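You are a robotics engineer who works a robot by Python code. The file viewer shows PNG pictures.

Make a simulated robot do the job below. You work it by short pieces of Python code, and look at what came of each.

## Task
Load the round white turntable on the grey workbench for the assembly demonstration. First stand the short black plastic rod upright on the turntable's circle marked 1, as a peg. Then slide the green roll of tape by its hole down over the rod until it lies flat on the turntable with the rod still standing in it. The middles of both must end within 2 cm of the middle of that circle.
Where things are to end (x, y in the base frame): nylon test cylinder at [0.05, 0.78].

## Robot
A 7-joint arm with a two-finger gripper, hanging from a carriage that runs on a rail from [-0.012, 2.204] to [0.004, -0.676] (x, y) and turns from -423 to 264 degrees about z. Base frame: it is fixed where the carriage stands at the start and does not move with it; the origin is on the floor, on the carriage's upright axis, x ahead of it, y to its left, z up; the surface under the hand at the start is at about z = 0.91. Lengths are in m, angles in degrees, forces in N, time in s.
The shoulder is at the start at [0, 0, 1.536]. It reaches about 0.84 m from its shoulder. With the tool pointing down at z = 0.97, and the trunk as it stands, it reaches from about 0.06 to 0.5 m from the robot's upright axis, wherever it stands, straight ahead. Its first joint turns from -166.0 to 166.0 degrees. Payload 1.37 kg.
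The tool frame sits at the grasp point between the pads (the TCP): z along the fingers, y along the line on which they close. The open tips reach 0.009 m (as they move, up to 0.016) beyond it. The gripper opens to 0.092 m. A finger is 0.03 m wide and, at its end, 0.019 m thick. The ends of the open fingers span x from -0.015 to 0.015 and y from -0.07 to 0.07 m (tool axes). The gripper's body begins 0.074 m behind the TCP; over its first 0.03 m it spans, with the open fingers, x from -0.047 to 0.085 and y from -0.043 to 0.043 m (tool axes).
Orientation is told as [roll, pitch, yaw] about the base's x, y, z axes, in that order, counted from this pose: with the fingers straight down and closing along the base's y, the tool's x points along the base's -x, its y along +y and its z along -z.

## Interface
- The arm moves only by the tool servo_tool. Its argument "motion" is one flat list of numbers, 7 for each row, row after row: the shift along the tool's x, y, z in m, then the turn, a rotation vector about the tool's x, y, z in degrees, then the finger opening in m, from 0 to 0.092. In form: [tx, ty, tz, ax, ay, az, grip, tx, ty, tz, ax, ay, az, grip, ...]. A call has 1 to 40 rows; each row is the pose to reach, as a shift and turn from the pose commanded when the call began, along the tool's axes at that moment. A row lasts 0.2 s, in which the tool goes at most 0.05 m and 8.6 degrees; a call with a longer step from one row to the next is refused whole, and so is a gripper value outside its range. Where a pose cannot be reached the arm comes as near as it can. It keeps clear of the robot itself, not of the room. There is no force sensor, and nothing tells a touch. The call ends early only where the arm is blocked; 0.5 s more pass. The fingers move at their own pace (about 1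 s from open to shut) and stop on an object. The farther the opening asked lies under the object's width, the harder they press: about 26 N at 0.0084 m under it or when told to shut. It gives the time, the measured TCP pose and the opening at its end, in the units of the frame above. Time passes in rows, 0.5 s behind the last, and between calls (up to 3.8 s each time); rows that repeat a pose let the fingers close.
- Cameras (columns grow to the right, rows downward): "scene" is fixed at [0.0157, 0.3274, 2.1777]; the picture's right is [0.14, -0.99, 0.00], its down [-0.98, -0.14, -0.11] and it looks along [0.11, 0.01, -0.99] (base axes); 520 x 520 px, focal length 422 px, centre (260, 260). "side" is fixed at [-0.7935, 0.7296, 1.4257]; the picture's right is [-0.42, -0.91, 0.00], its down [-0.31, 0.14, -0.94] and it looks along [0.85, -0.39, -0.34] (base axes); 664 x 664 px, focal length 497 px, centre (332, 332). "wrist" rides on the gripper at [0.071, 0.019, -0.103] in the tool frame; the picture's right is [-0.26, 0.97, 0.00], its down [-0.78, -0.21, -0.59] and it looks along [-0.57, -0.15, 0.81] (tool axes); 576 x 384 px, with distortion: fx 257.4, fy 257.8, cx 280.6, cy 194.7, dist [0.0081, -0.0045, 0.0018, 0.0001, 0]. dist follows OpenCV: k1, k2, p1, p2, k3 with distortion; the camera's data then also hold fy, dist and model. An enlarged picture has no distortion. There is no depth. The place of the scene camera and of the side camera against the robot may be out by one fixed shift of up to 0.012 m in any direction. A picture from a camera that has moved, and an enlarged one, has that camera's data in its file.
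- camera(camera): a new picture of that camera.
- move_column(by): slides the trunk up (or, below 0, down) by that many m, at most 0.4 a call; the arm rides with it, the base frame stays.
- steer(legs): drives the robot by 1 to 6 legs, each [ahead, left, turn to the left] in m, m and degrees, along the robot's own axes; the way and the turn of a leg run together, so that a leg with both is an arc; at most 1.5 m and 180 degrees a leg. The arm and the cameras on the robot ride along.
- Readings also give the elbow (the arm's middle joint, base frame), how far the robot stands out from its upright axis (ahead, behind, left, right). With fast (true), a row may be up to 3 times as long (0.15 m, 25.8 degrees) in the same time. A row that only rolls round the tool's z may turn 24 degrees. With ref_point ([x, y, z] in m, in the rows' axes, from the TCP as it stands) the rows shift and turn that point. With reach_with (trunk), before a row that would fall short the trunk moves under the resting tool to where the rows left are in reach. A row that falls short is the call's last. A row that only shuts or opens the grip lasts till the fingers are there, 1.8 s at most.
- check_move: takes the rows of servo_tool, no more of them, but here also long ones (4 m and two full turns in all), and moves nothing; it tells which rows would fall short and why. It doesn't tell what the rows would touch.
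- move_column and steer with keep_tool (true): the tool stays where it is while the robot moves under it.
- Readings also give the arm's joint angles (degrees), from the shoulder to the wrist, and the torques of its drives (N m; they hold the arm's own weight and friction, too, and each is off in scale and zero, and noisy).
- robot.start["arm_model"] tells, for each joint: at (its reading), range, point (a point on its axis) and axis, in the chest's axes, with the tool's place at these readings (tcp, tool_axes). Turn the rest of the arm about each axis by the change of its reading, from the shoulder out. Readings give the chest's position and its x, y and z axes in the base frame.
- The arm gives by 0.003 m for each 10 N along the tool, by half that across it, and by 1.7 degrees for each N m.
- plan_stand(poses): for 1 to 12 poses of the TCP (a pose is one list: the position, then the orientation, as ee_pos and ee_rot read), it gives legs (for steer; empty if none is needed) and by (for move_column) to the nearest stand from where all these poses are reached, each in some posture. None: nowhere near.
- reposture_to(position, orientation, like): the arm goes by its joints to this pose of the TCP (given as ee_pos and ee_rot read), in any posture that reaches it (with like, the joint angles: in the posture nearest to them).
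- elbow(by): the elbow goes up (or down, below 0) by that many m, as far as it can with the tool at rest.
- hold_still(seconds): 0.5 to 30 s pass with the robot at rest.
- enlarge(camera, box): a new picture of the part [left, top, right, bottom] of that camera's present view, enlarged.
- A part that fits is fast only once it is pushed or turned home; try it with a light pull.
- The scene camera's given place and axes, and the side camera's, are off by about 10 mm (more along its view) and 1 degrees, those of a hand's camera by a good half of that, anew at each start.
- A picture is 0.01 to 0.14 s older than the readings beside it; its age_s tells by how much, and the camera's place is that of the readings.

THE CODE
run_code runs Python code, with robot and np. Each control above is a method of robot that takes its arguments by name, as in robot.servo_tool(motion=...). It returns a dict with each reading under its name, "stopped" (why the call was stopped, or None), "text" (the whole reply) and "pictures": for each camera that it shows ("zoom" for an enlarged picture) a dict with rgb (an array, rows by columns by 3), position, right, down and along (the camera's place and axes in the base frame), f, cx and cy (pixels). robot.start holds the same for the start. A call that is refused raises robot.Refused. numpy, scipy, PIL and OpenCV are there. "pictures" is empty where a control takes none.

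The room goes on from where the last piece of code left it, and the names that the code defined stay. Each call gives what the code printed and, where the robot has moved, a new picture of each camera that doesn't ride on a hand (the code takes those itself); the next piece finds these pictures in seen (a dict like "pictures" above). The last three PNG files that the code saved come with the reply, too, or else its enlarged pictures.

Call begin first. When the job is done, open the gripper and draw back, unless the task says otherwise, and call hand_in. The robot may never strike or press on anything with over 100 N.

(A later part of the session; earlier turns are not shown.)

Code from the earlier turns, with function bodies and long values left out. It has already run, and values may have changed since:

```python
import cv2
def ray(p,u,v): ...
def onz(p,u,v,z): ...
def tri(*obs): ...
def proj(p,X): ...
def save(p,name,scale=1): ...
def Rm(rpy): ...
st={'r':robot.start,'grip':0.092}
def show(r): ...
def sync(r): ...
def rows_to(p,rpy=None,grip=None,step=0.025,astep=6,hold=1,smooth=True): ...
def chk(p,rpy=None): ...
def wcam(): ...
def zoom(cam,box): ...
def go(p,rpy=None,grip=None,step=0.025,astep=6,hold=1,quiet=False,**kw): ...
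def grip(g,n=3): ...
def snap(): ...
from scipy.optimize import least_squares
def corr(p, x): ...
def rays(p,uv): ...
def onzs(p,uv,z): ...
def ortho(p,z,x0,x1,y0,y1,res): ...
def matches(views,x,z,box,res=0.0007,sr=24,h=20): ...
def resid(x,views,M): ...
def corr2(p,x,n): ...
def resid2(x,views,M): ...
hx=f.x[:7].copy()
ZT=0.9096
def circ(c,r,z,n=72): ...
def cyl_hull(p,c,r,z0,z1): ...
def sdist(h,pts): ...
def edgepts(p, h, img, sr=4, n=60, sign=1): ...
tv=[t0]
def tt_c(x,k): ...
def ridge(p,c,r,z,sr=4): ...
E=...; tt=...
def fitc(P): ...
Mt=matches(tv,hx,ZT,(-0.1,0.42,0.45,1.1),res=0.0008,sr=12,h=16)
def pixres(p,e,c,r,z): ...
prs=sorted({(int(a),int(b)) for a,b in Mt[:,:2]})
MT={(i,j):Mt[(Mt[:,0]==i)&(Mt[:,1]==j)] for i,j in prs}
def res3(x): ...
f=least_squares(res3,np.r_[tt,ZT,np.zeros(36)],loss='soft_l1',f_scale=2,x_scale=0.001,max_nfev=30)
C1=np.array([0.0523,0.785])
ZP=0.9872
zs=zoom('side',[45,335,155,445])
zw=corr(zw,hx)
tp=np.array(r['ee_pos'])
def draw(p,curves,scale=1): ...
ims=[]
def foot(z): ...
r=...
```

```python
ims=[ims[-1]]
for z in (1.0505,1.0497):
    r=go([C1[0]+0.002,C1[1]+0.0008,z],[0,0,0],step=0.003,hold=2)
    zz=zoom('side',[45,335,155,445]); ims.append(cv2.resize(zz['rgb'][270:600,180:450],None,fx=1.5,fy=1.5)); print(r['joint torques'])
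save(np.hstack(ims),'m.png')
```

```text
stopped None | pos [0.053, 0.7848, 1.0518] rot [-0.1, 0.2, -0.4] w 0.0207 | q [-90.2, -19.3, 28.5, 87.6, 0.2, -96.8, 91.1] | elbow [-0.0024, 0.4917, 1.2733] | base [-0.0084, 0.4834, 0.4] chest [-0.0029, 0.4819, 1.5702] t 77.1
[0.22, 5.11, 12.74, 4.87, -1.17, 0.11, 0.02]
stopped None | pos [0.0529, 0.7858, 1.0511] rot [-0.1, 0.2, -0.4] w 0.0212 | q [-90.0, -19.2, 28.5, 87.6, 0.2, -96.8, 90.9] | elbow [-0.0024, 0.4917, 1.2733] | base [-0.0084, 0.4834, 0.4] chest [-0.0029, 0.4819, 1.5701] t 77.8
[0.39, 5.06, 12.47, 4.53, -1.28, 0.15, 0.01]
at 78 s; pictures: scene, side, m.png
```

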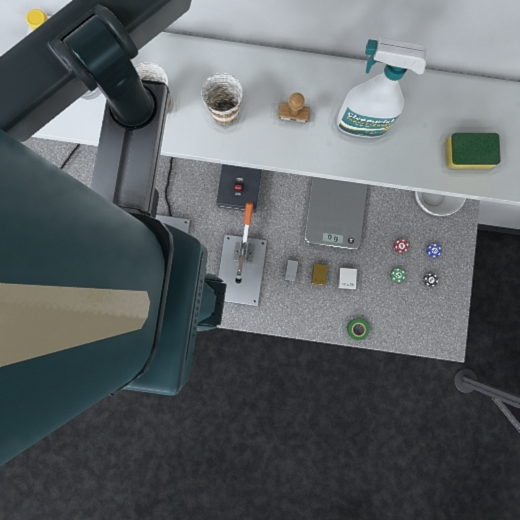

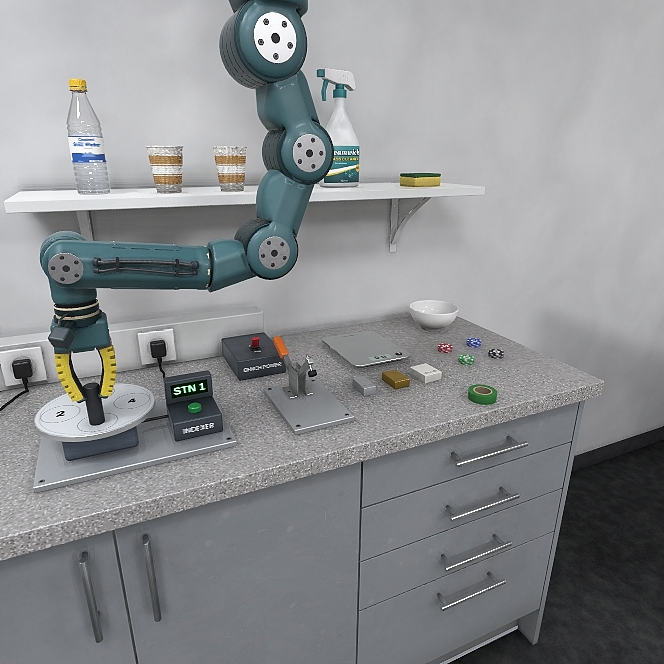

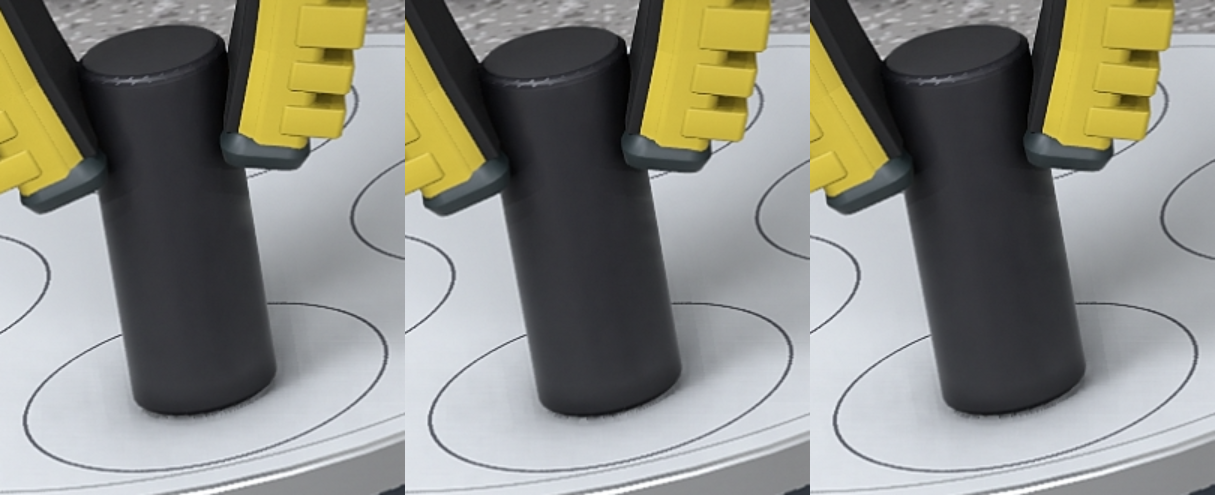

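```python
ZP=0.9885
r=go([C1[0]+0.002,C1[1]+0.0008,1.0508],[0,0,0],step=0.003,hold=1)
r=robot.servo_tool(motion=[x for g in (0.022,0.026,0.030,0.036,0.045,0.06,0.06) for x in (0,0,0,0,0,0,g)]); st['grip']=0.06; st['r']=r; show(r)
save(zoom('side',[45,335,155,445]),'a.png')
r=go([C1[0]+0.002,C1[1]+0.0008,1.11],[0,0,0],step=0.012,hold=2)
grip(0.092)
w=corr(snap(),hx); save(w,'w.png',1.5)
```

```text
stopped None | pos [0.0528, 0.7859, 1.0511] rot [-0.1, 0.2, -0.4] w 0.0205 | q [-90.1, -19.2, 28.5, 87.5, 0.2, -96.8, 91.0] | elbow [-0.0036, 0.4911, 1.2727] | base [-0.0084, 0.4834, 0.4] chest [-0.0029, 0.4819, 1.5701] t 78.3
stopped None | pos [0.0529, 0.7853, 1.0507] rot [-0.2, 0.2, -0.4] w 0.0604 | q [-90.1, -19.2, 28.4, 87.4, 0.2, -96.8, 91.0] | elbow [-0.0036, 0.4911, 1.2727] | base [-0.0084, 0.4834, 0.4] chest [-0.0028, 0.4819, 1.5701] t 80.5
stopped None | pos [0.0532, 0.7854, 1.112] rot [-0.2, 0.1, -0.4] w 0.0604 | q [-89.9, -21.3, 34.5, 94.2, 0.2, -107.4, 90.8] | elbow [-0.0029, 0.495, 1.2799] | base [-0.0084, 0.4834, 0.4] chest [-0.0028, 0.4819, 1.5701] t 82.4
stopped None | pos [0.0532, 0.7854, 1.112] rot [-0.2, 0.1, -0.4] w 0.0921 | q [-89.9, -21.3, 34.5, 94.2, 0.2, -107.4, 90.8] | elbow [-0.0029, 0.495, 1.2799] | base [-0.0084, 0.4834, 0.4] chest [-0.0028, 0.4819, 1.5701] t 83.6
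at 84 s; pictures: scene, side, a.png, w.png
```

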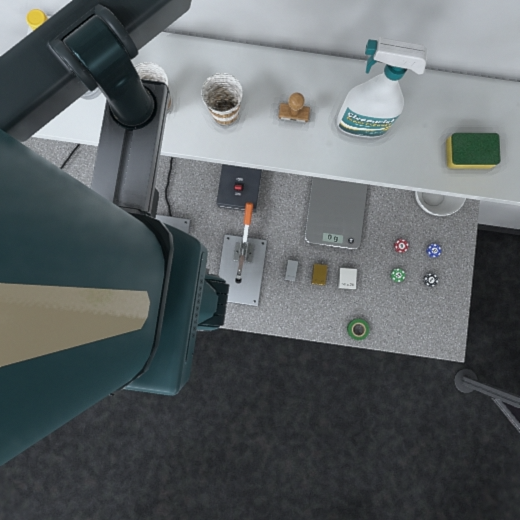

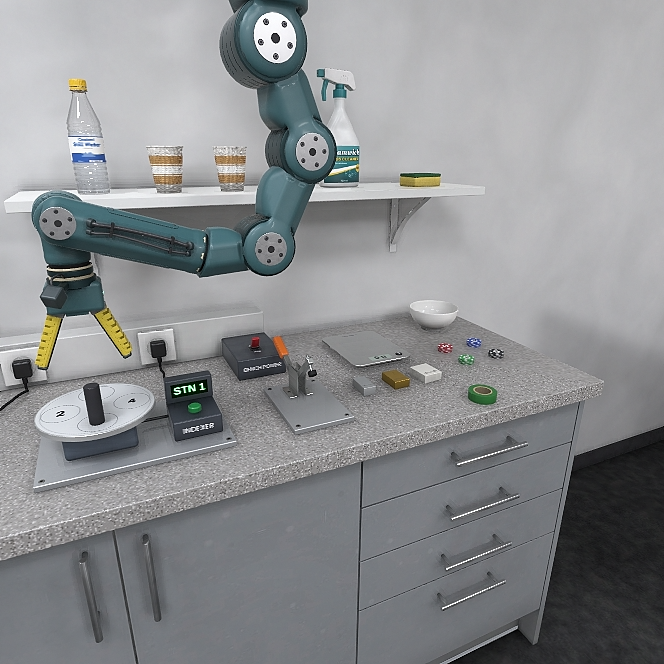

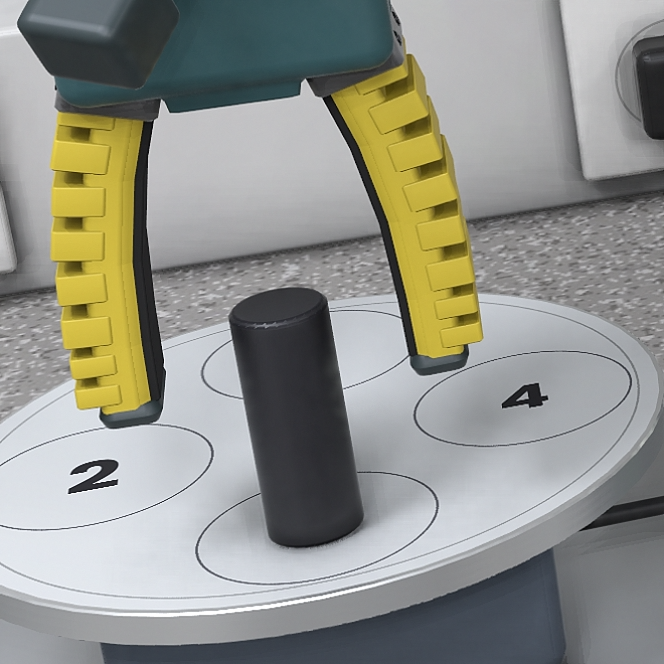

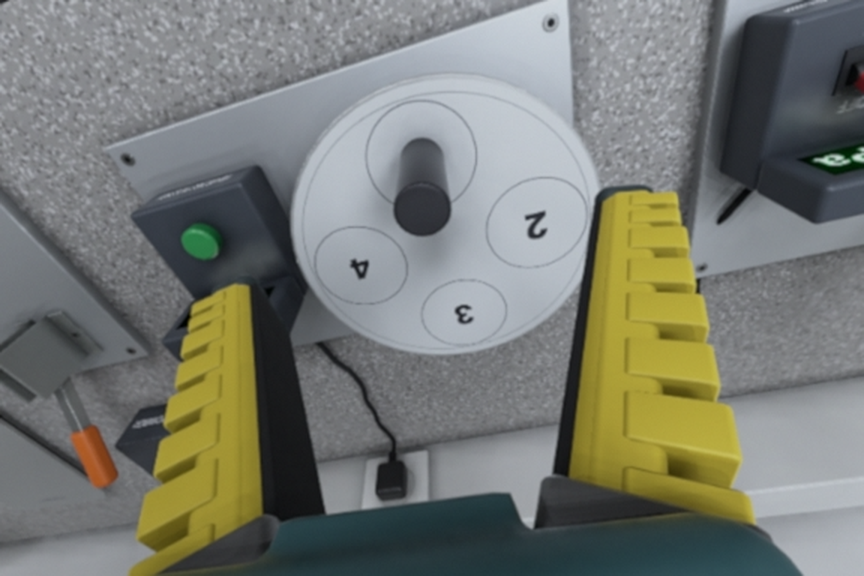

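```python
wrod=w; zrod=zoom('side',[45,335,155,445])
r=robot.steer(legs=[[0,-0.765,0]]); show(r); sync(r)
r=go([-0.03,0.016,1.0],[0,0,0],step=0.025,hold=2)
pv=[snap()]; save(pv[0],'w.png',1.5)
```

```text
stopped None | pos [0.0545, 0.0129, 1.1106] rot [-0.1, 0.1, 0.7] w 0.0921 | q [-89.9, -21.3, 34.5, 94.2, 0.2, -107.4, 90.8] | elbow [0.0023, -0.2774, 1.2807] | base [0.0003, -0.2892, 1.3] chest [0.0013, -0.2901, 1.5701] t 87.8
stopped None | pos [-0.028, 0.0159, 1.0006] rot [0.1, -0.1, 0.1] w 0.0921 | q [-105.5, -16.4, 23.8, 80.1, 0.0, -87.3, 106.9] | elbow [-0.001, -0.2795, 1.2695] | base [0.0004, -0.2895, 1.3] chest [0.0014, -0.2904, 1.5701] t 89.9
at 90 s; pictures: scene, side, w.png
```

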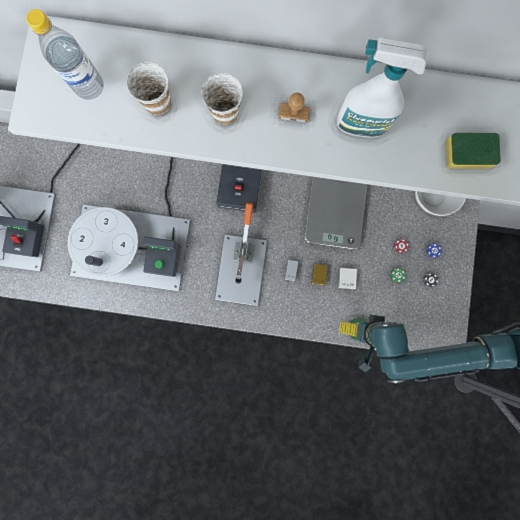

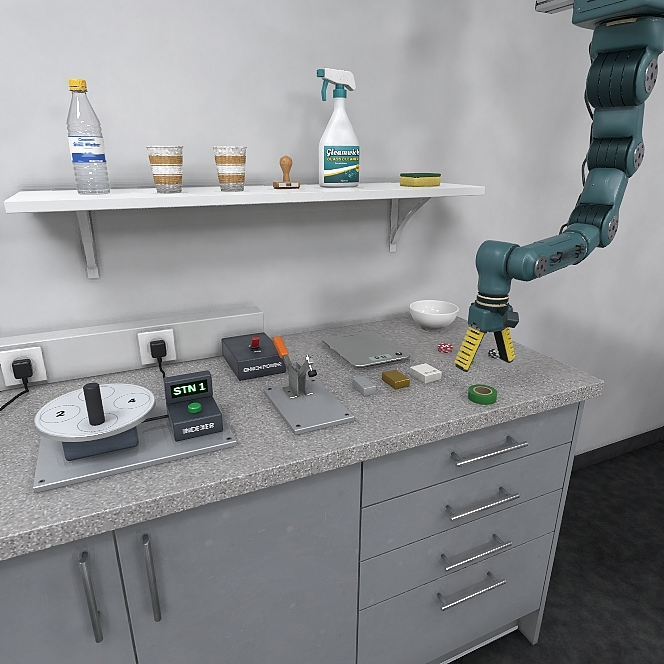

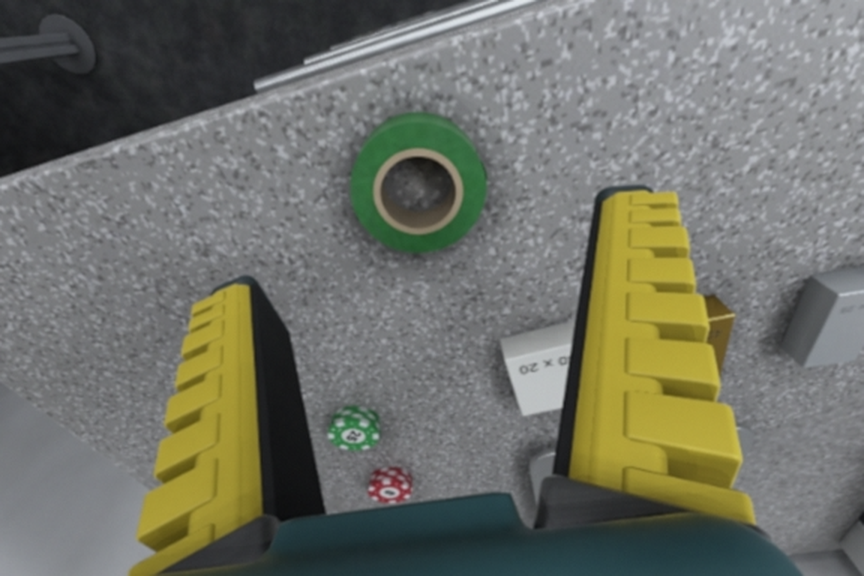

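```python
for p,rpy in [([-0.03,0.016,0.97],[0,0,80]),([-0.03,0.016,0.97],[0,0,150]),([-0.03,0.016,0.965],[0,0,0])]:
    r=go(p,rpy,step=0.02,astep=8,hold=2)
    if r['stopped']: break
    pv.append(snap())
PV=[corr(v,hx) for v in pv]
def greenmask(p):
    a=p['rgb'].astype(np.float32); return a[...,1]-0.5*(a[...,0]+a[...,2])
def radial_edge(p,c,r,z,img,sign,sr=5,n=72):
    P=proj(p,circ(c,r,z,n)); N=proj(p,circ(c,r+0.001,z,n))-P; N/=np.linalg.norm(N,axis=1)[:,None]
    ss=np.arange(-sr,sr+0.01,0.25); Q=(P[:,None]+ss[None,:,None]*N[:,None]).astype(np.float32)
    I=cv2.remap(cv2.GaussianBlur(img.astype(np.float32),(0,0),0.6),Q[...,0],Q[...,1],cv2.INTER_CUBIC); G=sign*np.gradient(I,axis=1); k=G.argmax(1)
    ok=(k>0)&(k<len(ss)-1)&(G.max(1)>1.0)
    return Q[np.arange(n),k][ok]
cs=[]
for p in PV:
    m=(greenmask(p)>18).astype(np.uint8)
    cn,hi=cv2.findContours(m,cv2.RETR_CCOMP,cv2.CHAIN_APPROX_NONE)
    k=max([i for i in range(len(cn)) if hi[0][i][3]>=0],key=lambda i:cv2.contourArea(cn[i]))
    cs.append(cn[k][:,0].astype(float)); print(fitc(onzs(p,cs[-1],ZT+0.019)))
tp_=np.r_[fitc(onzs(PV[-1],cs[-1],ZT+0.019))[0],0.019,ZT+0.019]
for it in range(2):
    EE=[radial_edge(p,tp_[:2],tp_[2],tp_[3],p['rgb'][...,1].astype(float)-p['rgb'][...,0],1) for p in PV]
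    f=least_squares(lambda x:np.concatenate([pixres(p,e,x[:2],x[2],x[3]) for p,e in zip(PV,EE)]),tp_,loss='soft_l1',x_scale=0.001); tp_=f.x; print(tp_,np.median(np.abs(f.fun)))
for p in PV:
    e=radial_edge(p,tp_[:2],tp_[2]-0.0025,tp_[3],p['rgb'][...,0],1,sr=3); print('hole',fitc(onzs(p,e,tp_[3])))
save(np.vstack([np.hstack([draw(v,[(circ(tp_,tp_[2],tp_[3],24),(255,0,0)),(circ(tp_,0.030,tp_[3],24),(255,0,0)),(circ(tp_,0.030,ZT,24),(0,0,255))]) for v in PV[i:i+2]]) for i in (0,2)]),'m.png')
```

```text
stopped None | pos [-0.0304, 0.0158, 0.9693] rot [0.1, 0.1, 80.0] w 0.0921 | q [-105.7, -13.5, 21.2, 74.3, 0.2, -82.0, 27.2] | elbow [-0.005, -0.2726, 1.2677] | base [0.0004, -0.2895, 1.3] chest [0.0014, -0.2905, 1.5701] t 93.2
stopped None | pos [-0.0305, 0.0164, 0.9703] rot [0.0, -0.1, 149.7] w 0.0921 | q [-105.6, -13.8, 21.7, 74.0, 0.2, -82.0, -42.6] | elbow [-0.0056, -0.2699, 1.2672] | base [0.0004, -0.2895, 1.3] chest [0.0014, -0.2904, 1.5701] t 95.9
stopped None | pos [-0.0304, 0.017, 0.9661] rot [0.1, 0.0, -0.1] w 0.0921 | q [-105.8, -13.8, 22.2, 72.6, 0.0, -80.9, 107.4] | elbow [-0.0041, -0.2719, 1.2684] | base [0.0004, -0.2895, 1.3] chest [0.0014, -0.2904, 1.5701] t 100.6
(array([-0.0319,  0.0151]), np.float64(0.02078285823221629))
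(array([-0.0017, -0.0536]), np.float64(0.020874581742782485))
(array([-0.158 , -0.0293]), np.float64(0.010359983783826453))
(array([ 0.1389, -0.083 ]), np.float64(0.008783481064166892))
Traceback (most recent call last):
  File "code23", line 23, in <lambda>
    f=least_squares(lambda x:np.concatenate([pixres(p,e,x[:2],x[2],x[3]) for p,e in zip(PV,EE)]),tp_,loss='soft_l1',x_scale=0.001); tp_=f.x; print(tp_,np.median(np.abs(f.fun)))
                                             ~~~~~~^^^^^^^^^^^^^^^^^^^^^
  File "code17", line 4, in pixres
    P=onzs(p,e,z); d=P[:,:2]-c; n=np.linalg.norm(d,axis=1,keepdims=True); u=d/n
  File "code7", line 15, in onzs
    d=rays(p,uv); return p['position']+d*((z-p['position'][2])/d[:,2:3])
  File "code7", line 12, in rays
    xy=cv2.undistortPoints(np.array(uv,float).reshape(-1,1,2),K,d)[:,0]
       ~~~~~~~~~~~~~~~~~~~^^^^^^^^^^^^^^^^^^^^^^^^^^^^^^^^^^^^^^^^
cv2.error: OpenCV(4.12.0) /io/opencv/modules/calib3d/src/undistort.dispatch.cpp:347: error: (-215:Assertion failed) CV_IS_MAT(_src) && CV_IS_MAT(_dst) && (_src->rows == 1 || _src->cols == 1) && (_dst->rows == 1 || _dst->cols == 1) && _src->cols + _src->rows - 1 == _dst->rows + _dst->cols - 1 && (CV_MAT_TYPE(_src->type) == CV_32FC2 || CV_MAT_TYPE(_src->type) == CV_64FC2) && (CV_MAT_TYPE(_dst->type) == CV_32FC2 || CV_MAT_TYPE(_dst->type) == CV_64FC2) in function 'cvUndistortPointsInternal'
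at 101 s; pictures: scene, side
```

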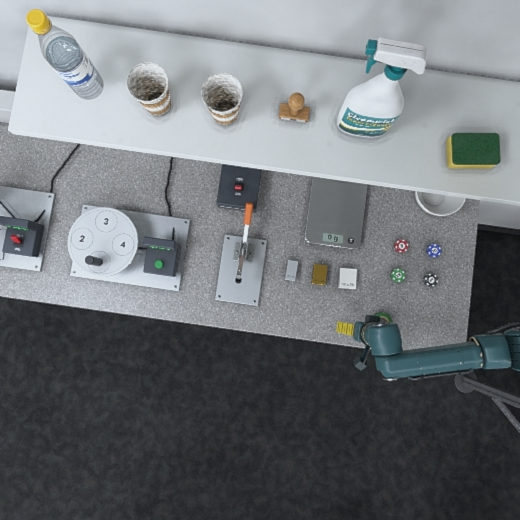

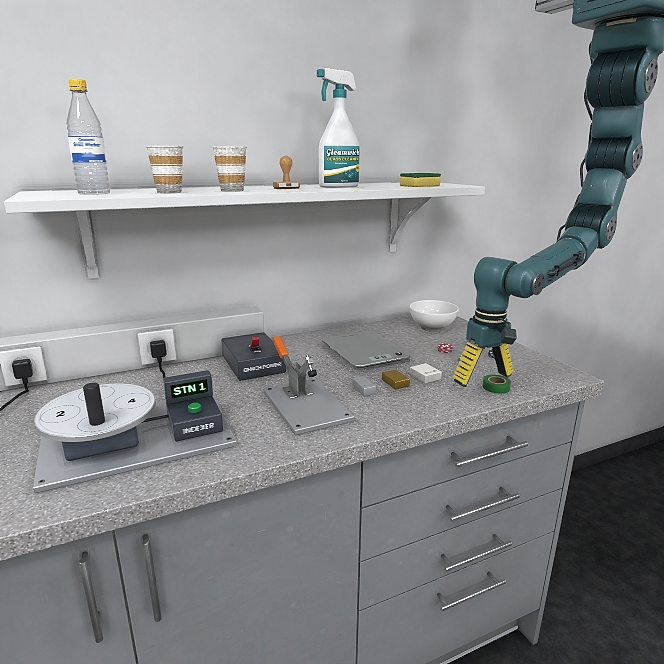

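```python
save(np.vstack([np.hstack([v['rgb'] for v in PV[i:i+2]]) for i in (0,2)]),'m.png')
r=robot.hold_still(seconds=1.5); st['r']=r; show(r)
save(zoom('side',[420,300,560,440]),'a.png')
w=corr(snap(),hx); save(w,'w.png',1.5)
```

```text
stopped None | pos [-0.0305, 0.0169, 0.9662] rot [0.1, 0.0, 0.0] w 0.0921 | q [-105.8, -13.8, 22.2, 72.6, 0.0, -81.0, 107.4] | elbow [-0.0041, -0.2719, 1.2684] | base [0.0004, -0.2895, 1.3] chest [0.0014, -0.2904, 1.5701] t 102.1
at 102 s; pictures: scene, side, m.png, a.png, w.png
```

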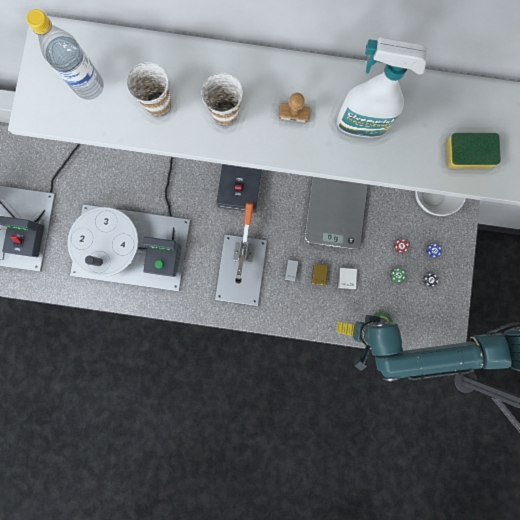

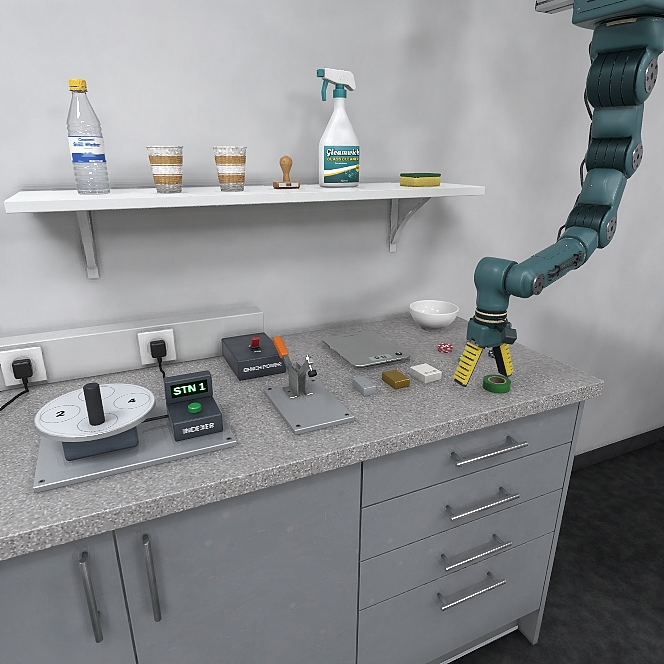

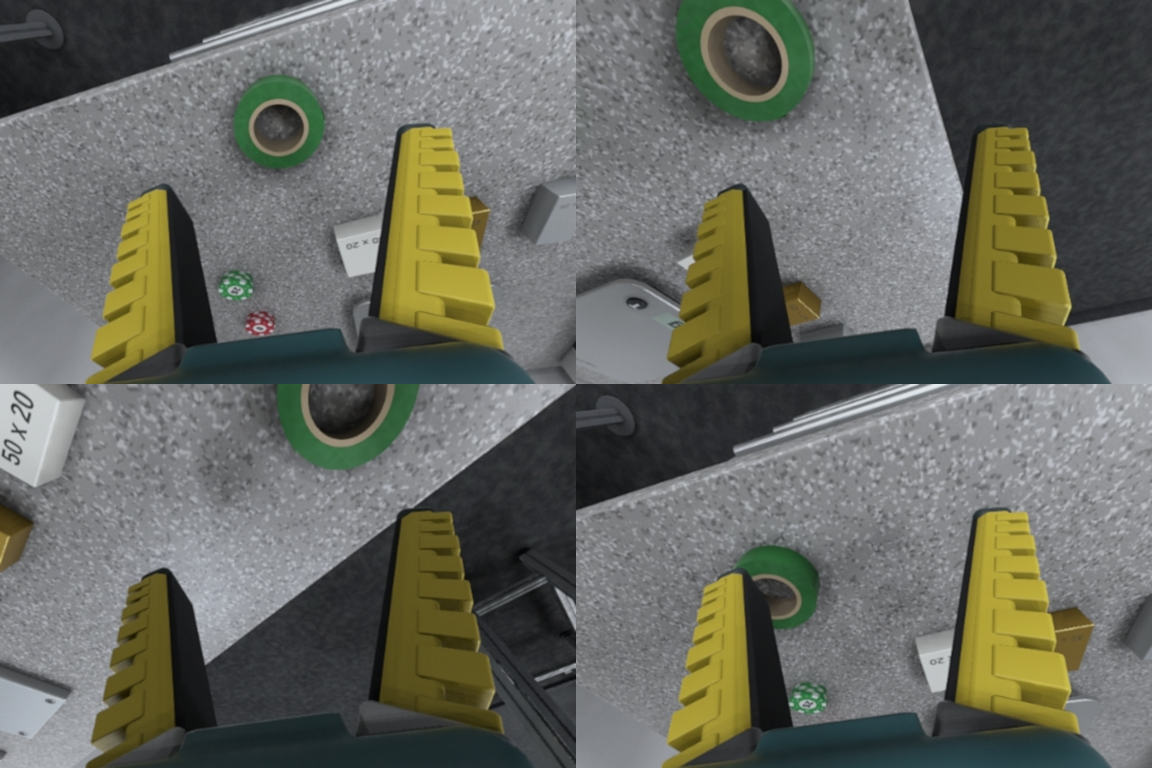

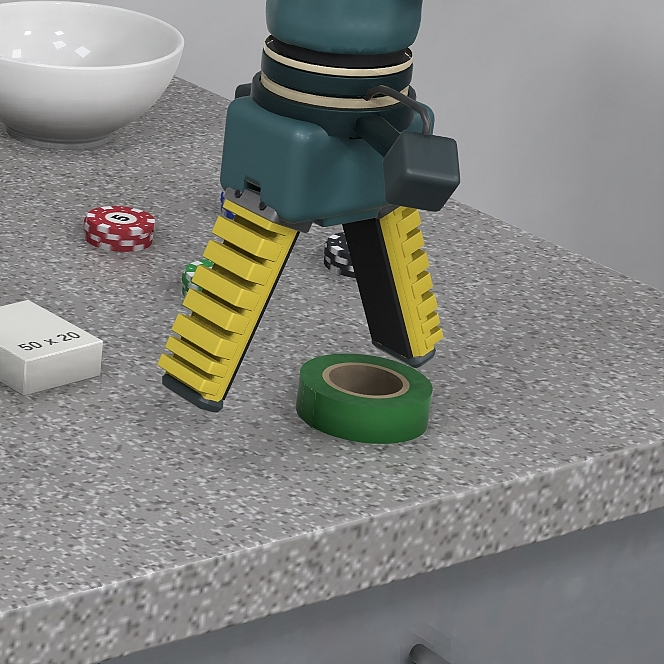

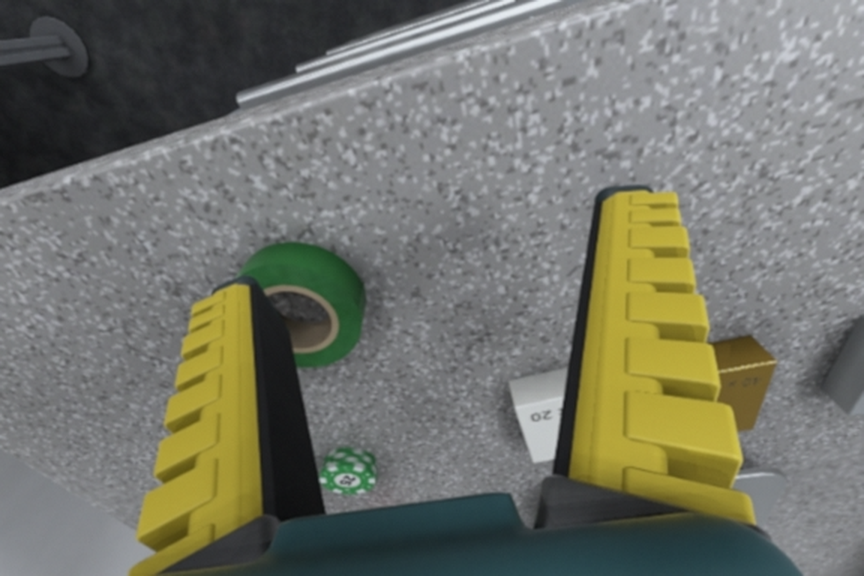

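```python
pv=[]
r=go([-0.03,0.016,0.985],[0,0,0],step=0.02)
for p,rpy in [([-0.002,-0.054,0.985],[0,0,70]),([-0.002,-0.054,0.985],[0,0,-60]),([-0.002,-0.054,0.98],[0,0,0])]:
    r=go(p,rpy,step=0.02,astep=8,hold=2)
    if r['stopped']: break
    pv.append(snap())
PV=[corr(v,hx) for v in pv]
def ringc(p):
    m=(greenmask(p)>18).astype(np.uint8)
    cn,hi=cv2.findContours(m,cv2.RETR_CCOMP,cv2.CHAIN_APPROX_NONE)
    k=max([i for i in range(len(cn)) if hi[0][i][3]>=0],key=lambda i:cv2.contourArea(cn[i]))
    return cn[k][:,0].astype(float)
for p in PV: print(fitc(onzs(p,ringc(p),ZT+0.019)))
tp_=np.r_[fitc(onzs(PV[-1],ringc(PV[-1]),ZT+0.019))[0],0.020,ZT+0.019]
for it in range(2):
    EE=[radial_edge(p,tp_[:2],tp_[2],tp_[3],p['rgb'][...,1].astype(float)-p['rgb'][...,0],1) for p in PV]
    f=least_squares(lambda x:np.concatenate([pixres(p,e,x[:2],x[2],x[3]) for p,e in zip(PV,EE)]),tp_,loss='soft_l1',x_scale=0.001); tp_=f.x; print(tp_,np.median(np.abs(f.fun)))
for p in PV:
    e=radial_edge(p,tp_[:2],tp_[2]-0.0025,tp_[3],p['rgb'][...,0],1,sr=3); print('hole',fitc(onzs(p,e,tp_[3])))
save(np.vstack([draw(v,[(circ(tp_,tp_[2],tp_[3],24),(255,0,0)),(circ(tp_,0.032,tp_[3],24),(255,0,0)),(circ(tp_,0.032,ZT,24),(0,0,255))],2)[80:480,300:900] for v in PV]),'m.png')
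```

```text
stopped None | pos [-0.0311, 0.0177, 0.9842] rot [0.2, 0.0, 0.0] w 0.0921 | q [-105.8, -15.5, 24.3, 75.6, 0.0, -84.3, 107.3] | elbow [-0.003, -0.2753, 1.2719] | base [0.0004, -0.2895, 1.3] chest [0.0014, -0.2904, 1.5701] t 103.0
stopped None | pos [-0.0025, -0.0534, 0.9848] rot [0.2, -0.3, 69.8] w 0.0921 | q [-104.3, -30.7, 25.9, 87.9, -0.1, -82.8, 36.1] | elbow [0.0179, -0.3474, 1.2768] | base [0.0004, -0.2895, 1.3] chest [0.0014, -0.2904, 1.5701] t 105.6
stopped None | pos [-0.0038, -0.055, 0.9859] rot [0.0, 0.0, -60.1] w 0.0921 | q [-104.7, -31.1, 26.7, 87.6, -0.1, -83.1, 166.4] | elbow [0.0207, -0.3444, 1.2817] | base [0.0004, -0.2895, 1.3] chest [0.0014, -0.2904, 1.5701] t 109.9
stopped None | pos [-0.0023, -0.0518, 0.9812] rot [0.2, 0.1, -0.2] w 0.0921 | q [-104.4, -30.7, 26.5, 86.5, 0.0, -82.1, 106.1] | elbow [0.0173, -0.342, 1.2775] | base [0.0004, -0.2895, 1.3] chest [0.0014, -0.2904, 1.5701] t 112.4
(array([-0.0013, -0.0532]), np.float64(0.020796026306724863))
(array([-0.0029, -0.0525]), np.float64(0.020908199023187028))
(array([-0.003 , -0.0521]), np.float64(0.02082571367491258))
[-0.0023 -0.0526  0.021   0.9277] 0.6973745666578436
[-0.0023 -0.0526  0.021   0.9278] 0.6753914375032088
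hole (array([-0.0012, -0.0529]), np.float64(0.017479006293541002))
hole (array([-0.0027, -0.0528]), np.float64(0.01753956335805753))
hole (array([-0.0027, -0.0523]), np.float64(0.01749362458775834))
at 112 s; pictures: scene, side, m.png
```

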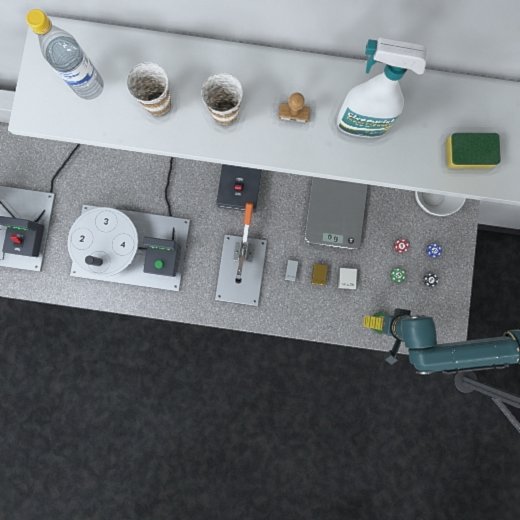

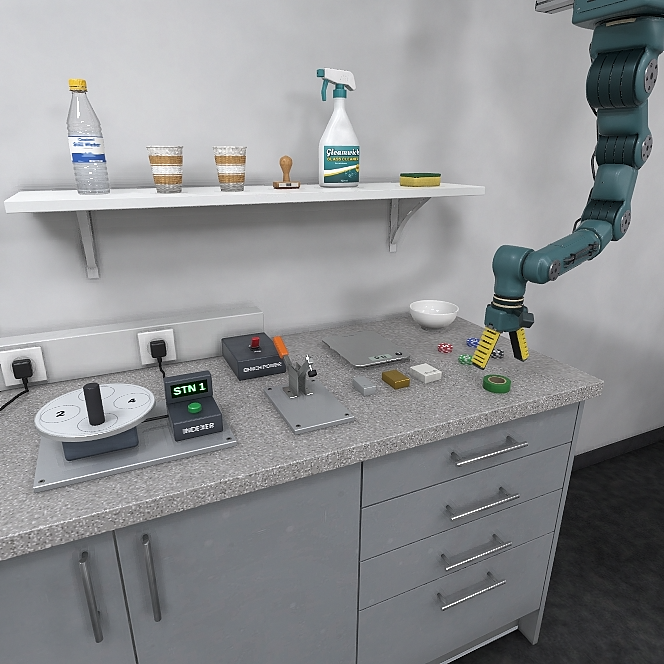

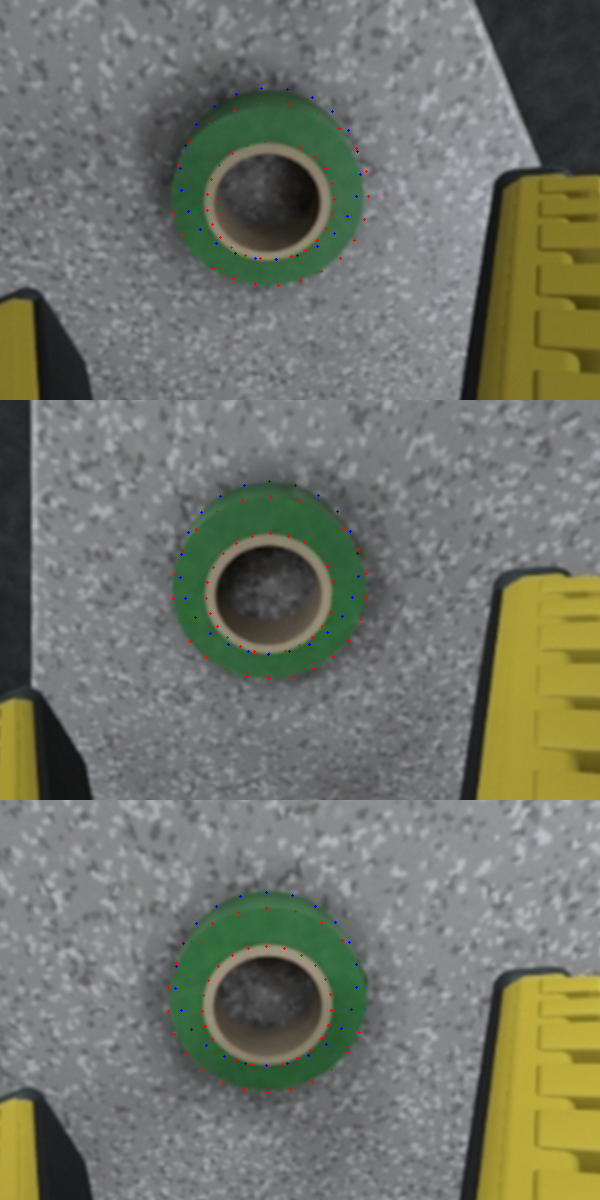

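```python
r=go([-0.002,-0.0535,0.945],[0,0,0],step=0.012,hold=1)
r=go([-0.002,-0.0535,0.929],[0,0,0],step=0.006,hold=2)
grip(0.078)
w=corr(snap(),hx); print(fitc(onzs(w,ringc(w),0.928))); save(w,'w.png',1.5)
save(zoom('side',[445,310,555,420]),'a.png')
```

```text
stopped None | pos [-0.003, -0.0538, 0.9466] rot [0.2, 0.1, -0.3] w 0.0921 | q [-104.4, -27.0, 23.0, 80.3, 0.0, -76.0, 106.2] | elbow [0.0175, -0.3367, 1.2732] | base [0.0004, -0.2895, 1.3] chest [0.0014, -0.2905, 1.5701] t 113.8
stopped None | pos [-0.0012, -0.0539, 0.9318] rot [0.2, 0.1, -0.3] w 0.0921 | q [-104.4, -25.0, 21.2, 77.0, 0.0, -73.0, 106.2] | elbow [0.0134, -0.3286, 1.2701] | base [0.0004, -0.2895, 1.3] chest [0.0014, -0.2904, 1.5701] t 115.3
stopped None | pos [-0.0011, -0.0539, 0.9318] rot [0.2, 0.1, -0.3] w 0.0782 | q [-104.4, -25.0, 21.2, 77.0, 0.0, -73.0, 106.2] | elbow [0.0134, -0.3286, 1.2701] | base [0.0004, -0.2895, 1.3] chest [0.0014, -0.2904, 1.5701] t 116.3
(array([-0.    , -0.0526]), np.float64(0.02124120116884008))
at 116 s; pictures: scene, side, w.png, a.png
```

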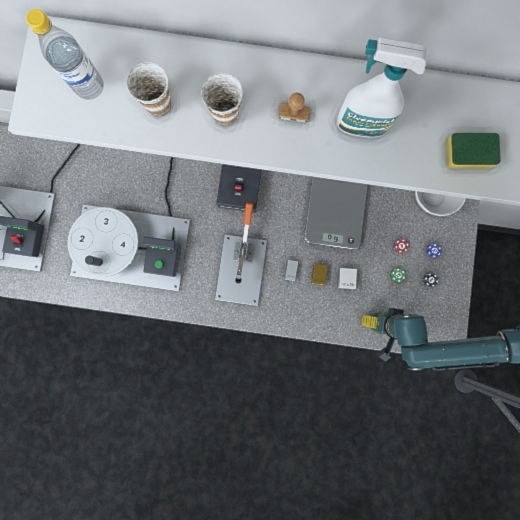

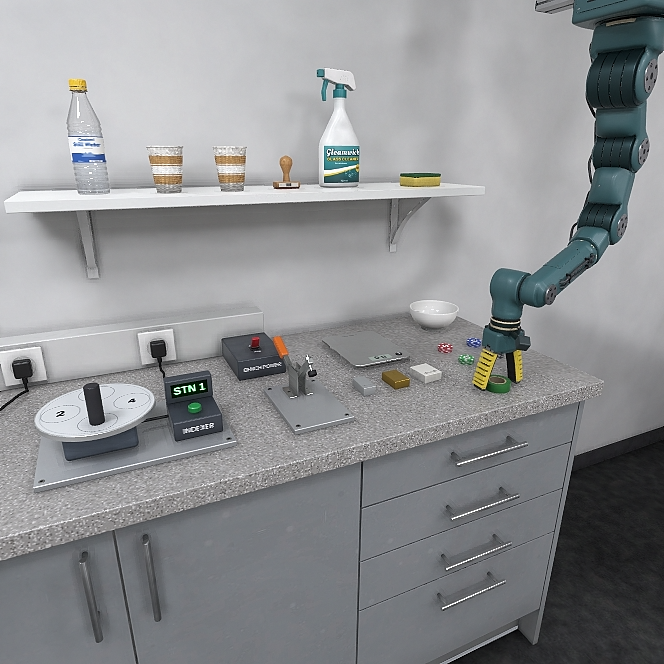

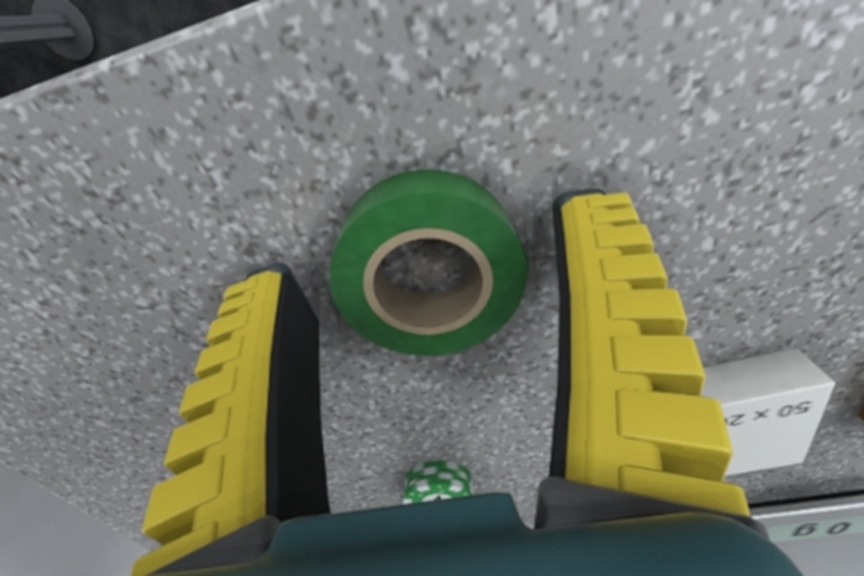

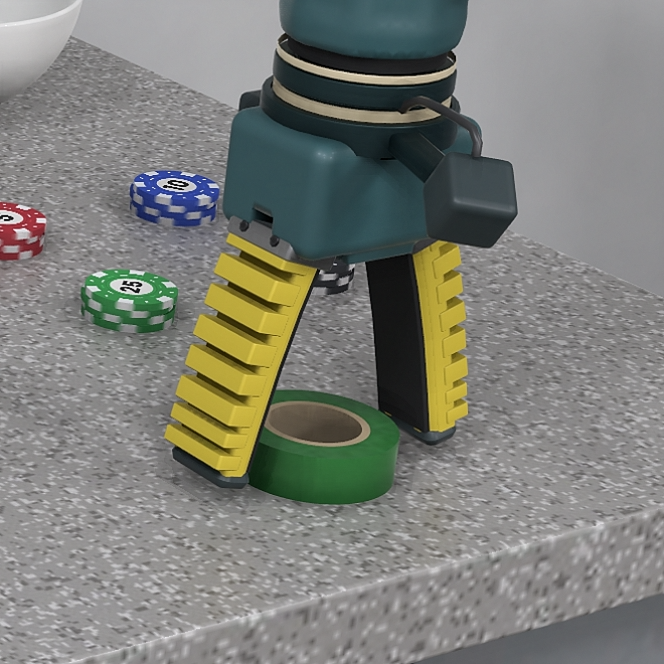

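```python
r=go([-0.0018,-0.0527,0.926],[0,0,0],step=0.003,hold=2); print(r['joint torques'])
r=robot.servo_tool(motion=[x for g in (0.072,0.068,0.064,0.060,0.055,0.055,0.055) for x in (0,0,0,0,0,0,g)]); st['grip']=0.055; st['r']=r; show(r); print(r['joint torques'])
wt0=corr(snap(),hx); print(fitc(onzs(wt0,ringc(wt0),0.928)))
save(zoom('side',[445,310,555,420]),'a.png')
r=go([-0.0018,-0.0527,0.956],[0,0,0],step=0.008,hold=2)
wt1=corr(snap(),hx); save(wt1,'w.png',1.5); print(fitc(onzs(wt1,ringc(wt1),0.958)))
save(zoom('side',[445,310,555,420]),'b.png')
```

```text
stopped None | pos [-0.0021, -0.0527, 0.9265] rot [0.2, 0.1, -0.3] w 0.0782 | q [-104.3, -24.3, 20.8, 76.1, 0.0, -72.4, 106.2] | elbow [0.0119, -0.3262, 1.2716] | base [0.0004, -0.2895, 1.3] chest [0.0014, -0.2904, 1.5701] t 117.2
[0.19, 2.92, 10.95, 4.72, -1.23, 0.02, 0.02]
stopped None | pos [-0.0021, -0.0528, 0.9269] rot [0.2, 0.0, -0.3] w 0.0565 | q [-104.3, -24.4, 20.8, 76.1, 0.0, -72.5, 106.2] | elbow [0.0155, -0.3282, 1.2716] | base [0.0004, -0.2895, 1.3] chest [0.0014, -0.2904, 1.5701] t 119.8
[0.29, 3.15, 10.93, 4.75, -1.25, 0.06, 0.01]
(array([-0.0008, -0.0528]), np.float64(0.021468733582873465))
stopped None | pos [-0.0024, -0.051, 0.9565] rot [0.2, 0.0, -0.3] w 0.0565 | q [-104.1, -27.8, 24.1, 81.7, 0.0, -77.8, 106.0] | elbow [0.013, -0.3337, 1.2725] | base [0.0004, -0.2895, 1.3] chest [0.0014, -0.2904, 1.5701] t 121.5
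(array([-0.0004, -0.0516]), np.float64(0.021484234396485544))
at 122 s; pictures: scene, side, a.png, w.png, b.png
```

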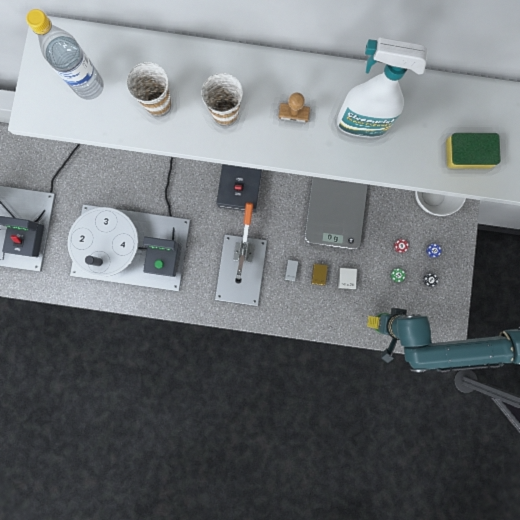

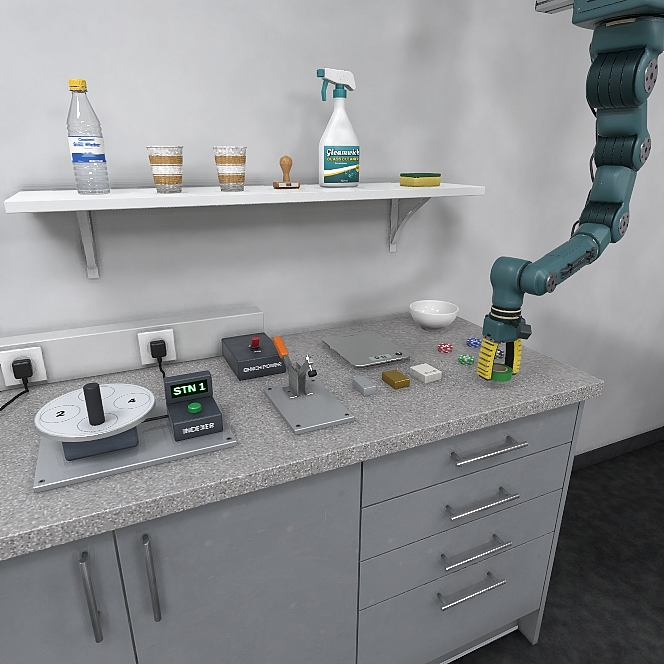

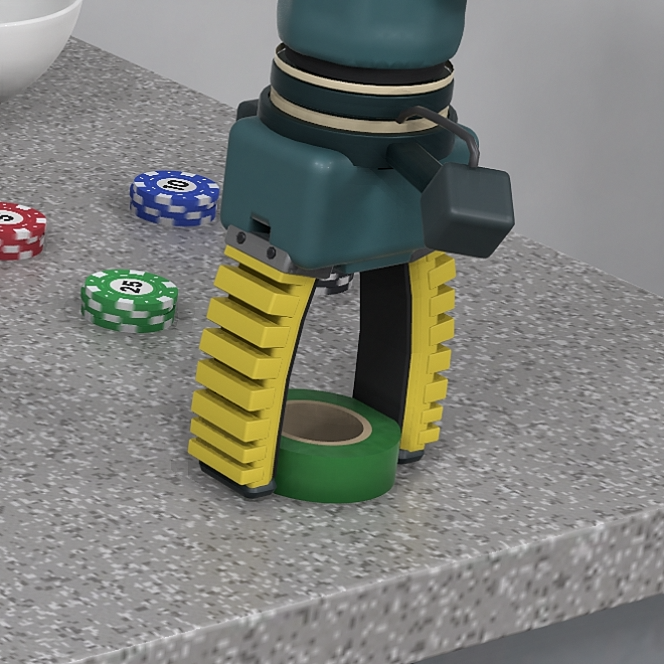

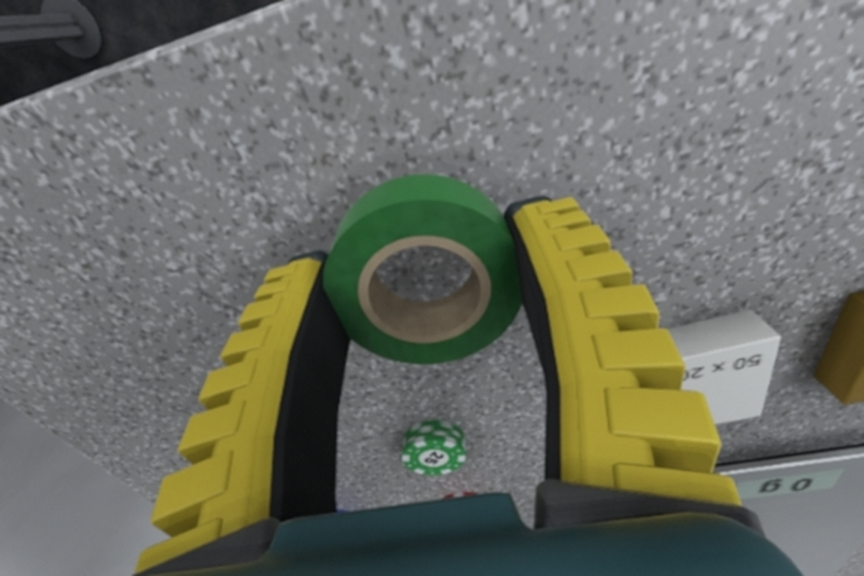

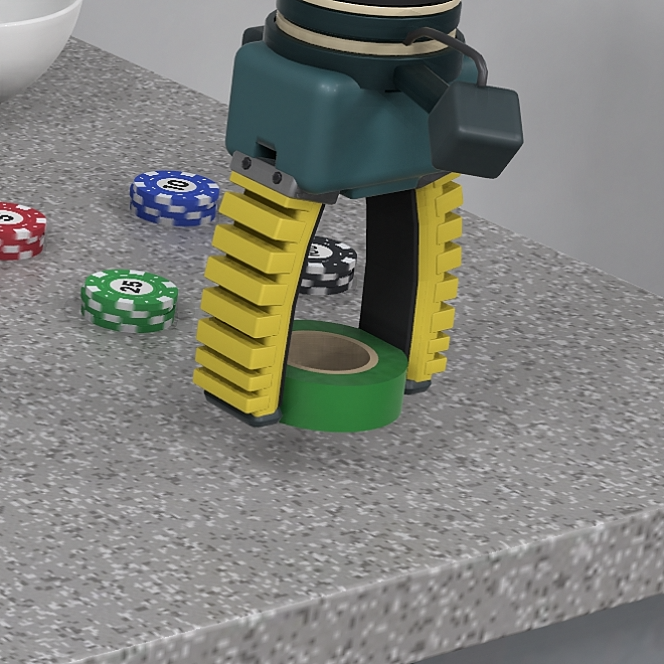

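```python
grip(0.050,4)
wt2=corr(snap(),hx); print(fitc(onzs(wt2,ringc(wt2),0.958)))
save(zoom('side',[445,310,555,420]),'a.png')
r=go([0.0,-0.03,1.03],[0,0,0],step=0.02,hold=1)
r=go([0.05,0.005,1.115],[0,0,0],step=0.02,hold=2)
wt3=corr(snap(),hx); save(wt3,'w.png',1.5); print(fitc(onzs(wt3,ringc(wt3),r['ee_pos'][2]+0.002)))
```

```text
stopped None | pos [-0.0024, -0.0511, 0.957] rot [0.2, 0.0, -0.3] w 0.0565 | q [-104.1, -27.9, 24.1, 81.8, 0.0, -77.9, 106.0] | elbow [0.013, -0.3337, 1.2725] | base [0.0004, -0.2895, 1.3] chest [0.0014, -0.2904, 1.5701] t 122.7
(array([-0.    , -0.0517]), np.float64(0.021472040364488083))
stopped None | pos [0.0, -0.0295, 1.0308] rot [0.2, 0.0, -0.3] w 0.0565 | q [-102.5, -30.5, 31.6, 91.4, 0.0, -92.3, 104.3] | elbow [0.0118, -0.3294, 1.2784] | base [0.0004, -0.2895, 1.3] chest [0.0024, -0.2901, 1.5658] t 124.4
stopped None | pos [0.0502, 0.0031, 1.1167] rot [0.2, 0.0, -0.3] w 0.0565 | q [-91.0, -25.9, 39.7, 94.2, 0.0, -107.9, 92.9] | elbow [0.0019, -0.2895, 1.2822] | base [0.0004, -0.2895, 1.3] chest [0.0024, -0.2902, 1.5658] t 126.9
(array([0.0504, 0.0051]), np.float64(0.02099999872787124))
at 127 s; pictures: scene, side, a.png, w.png
```

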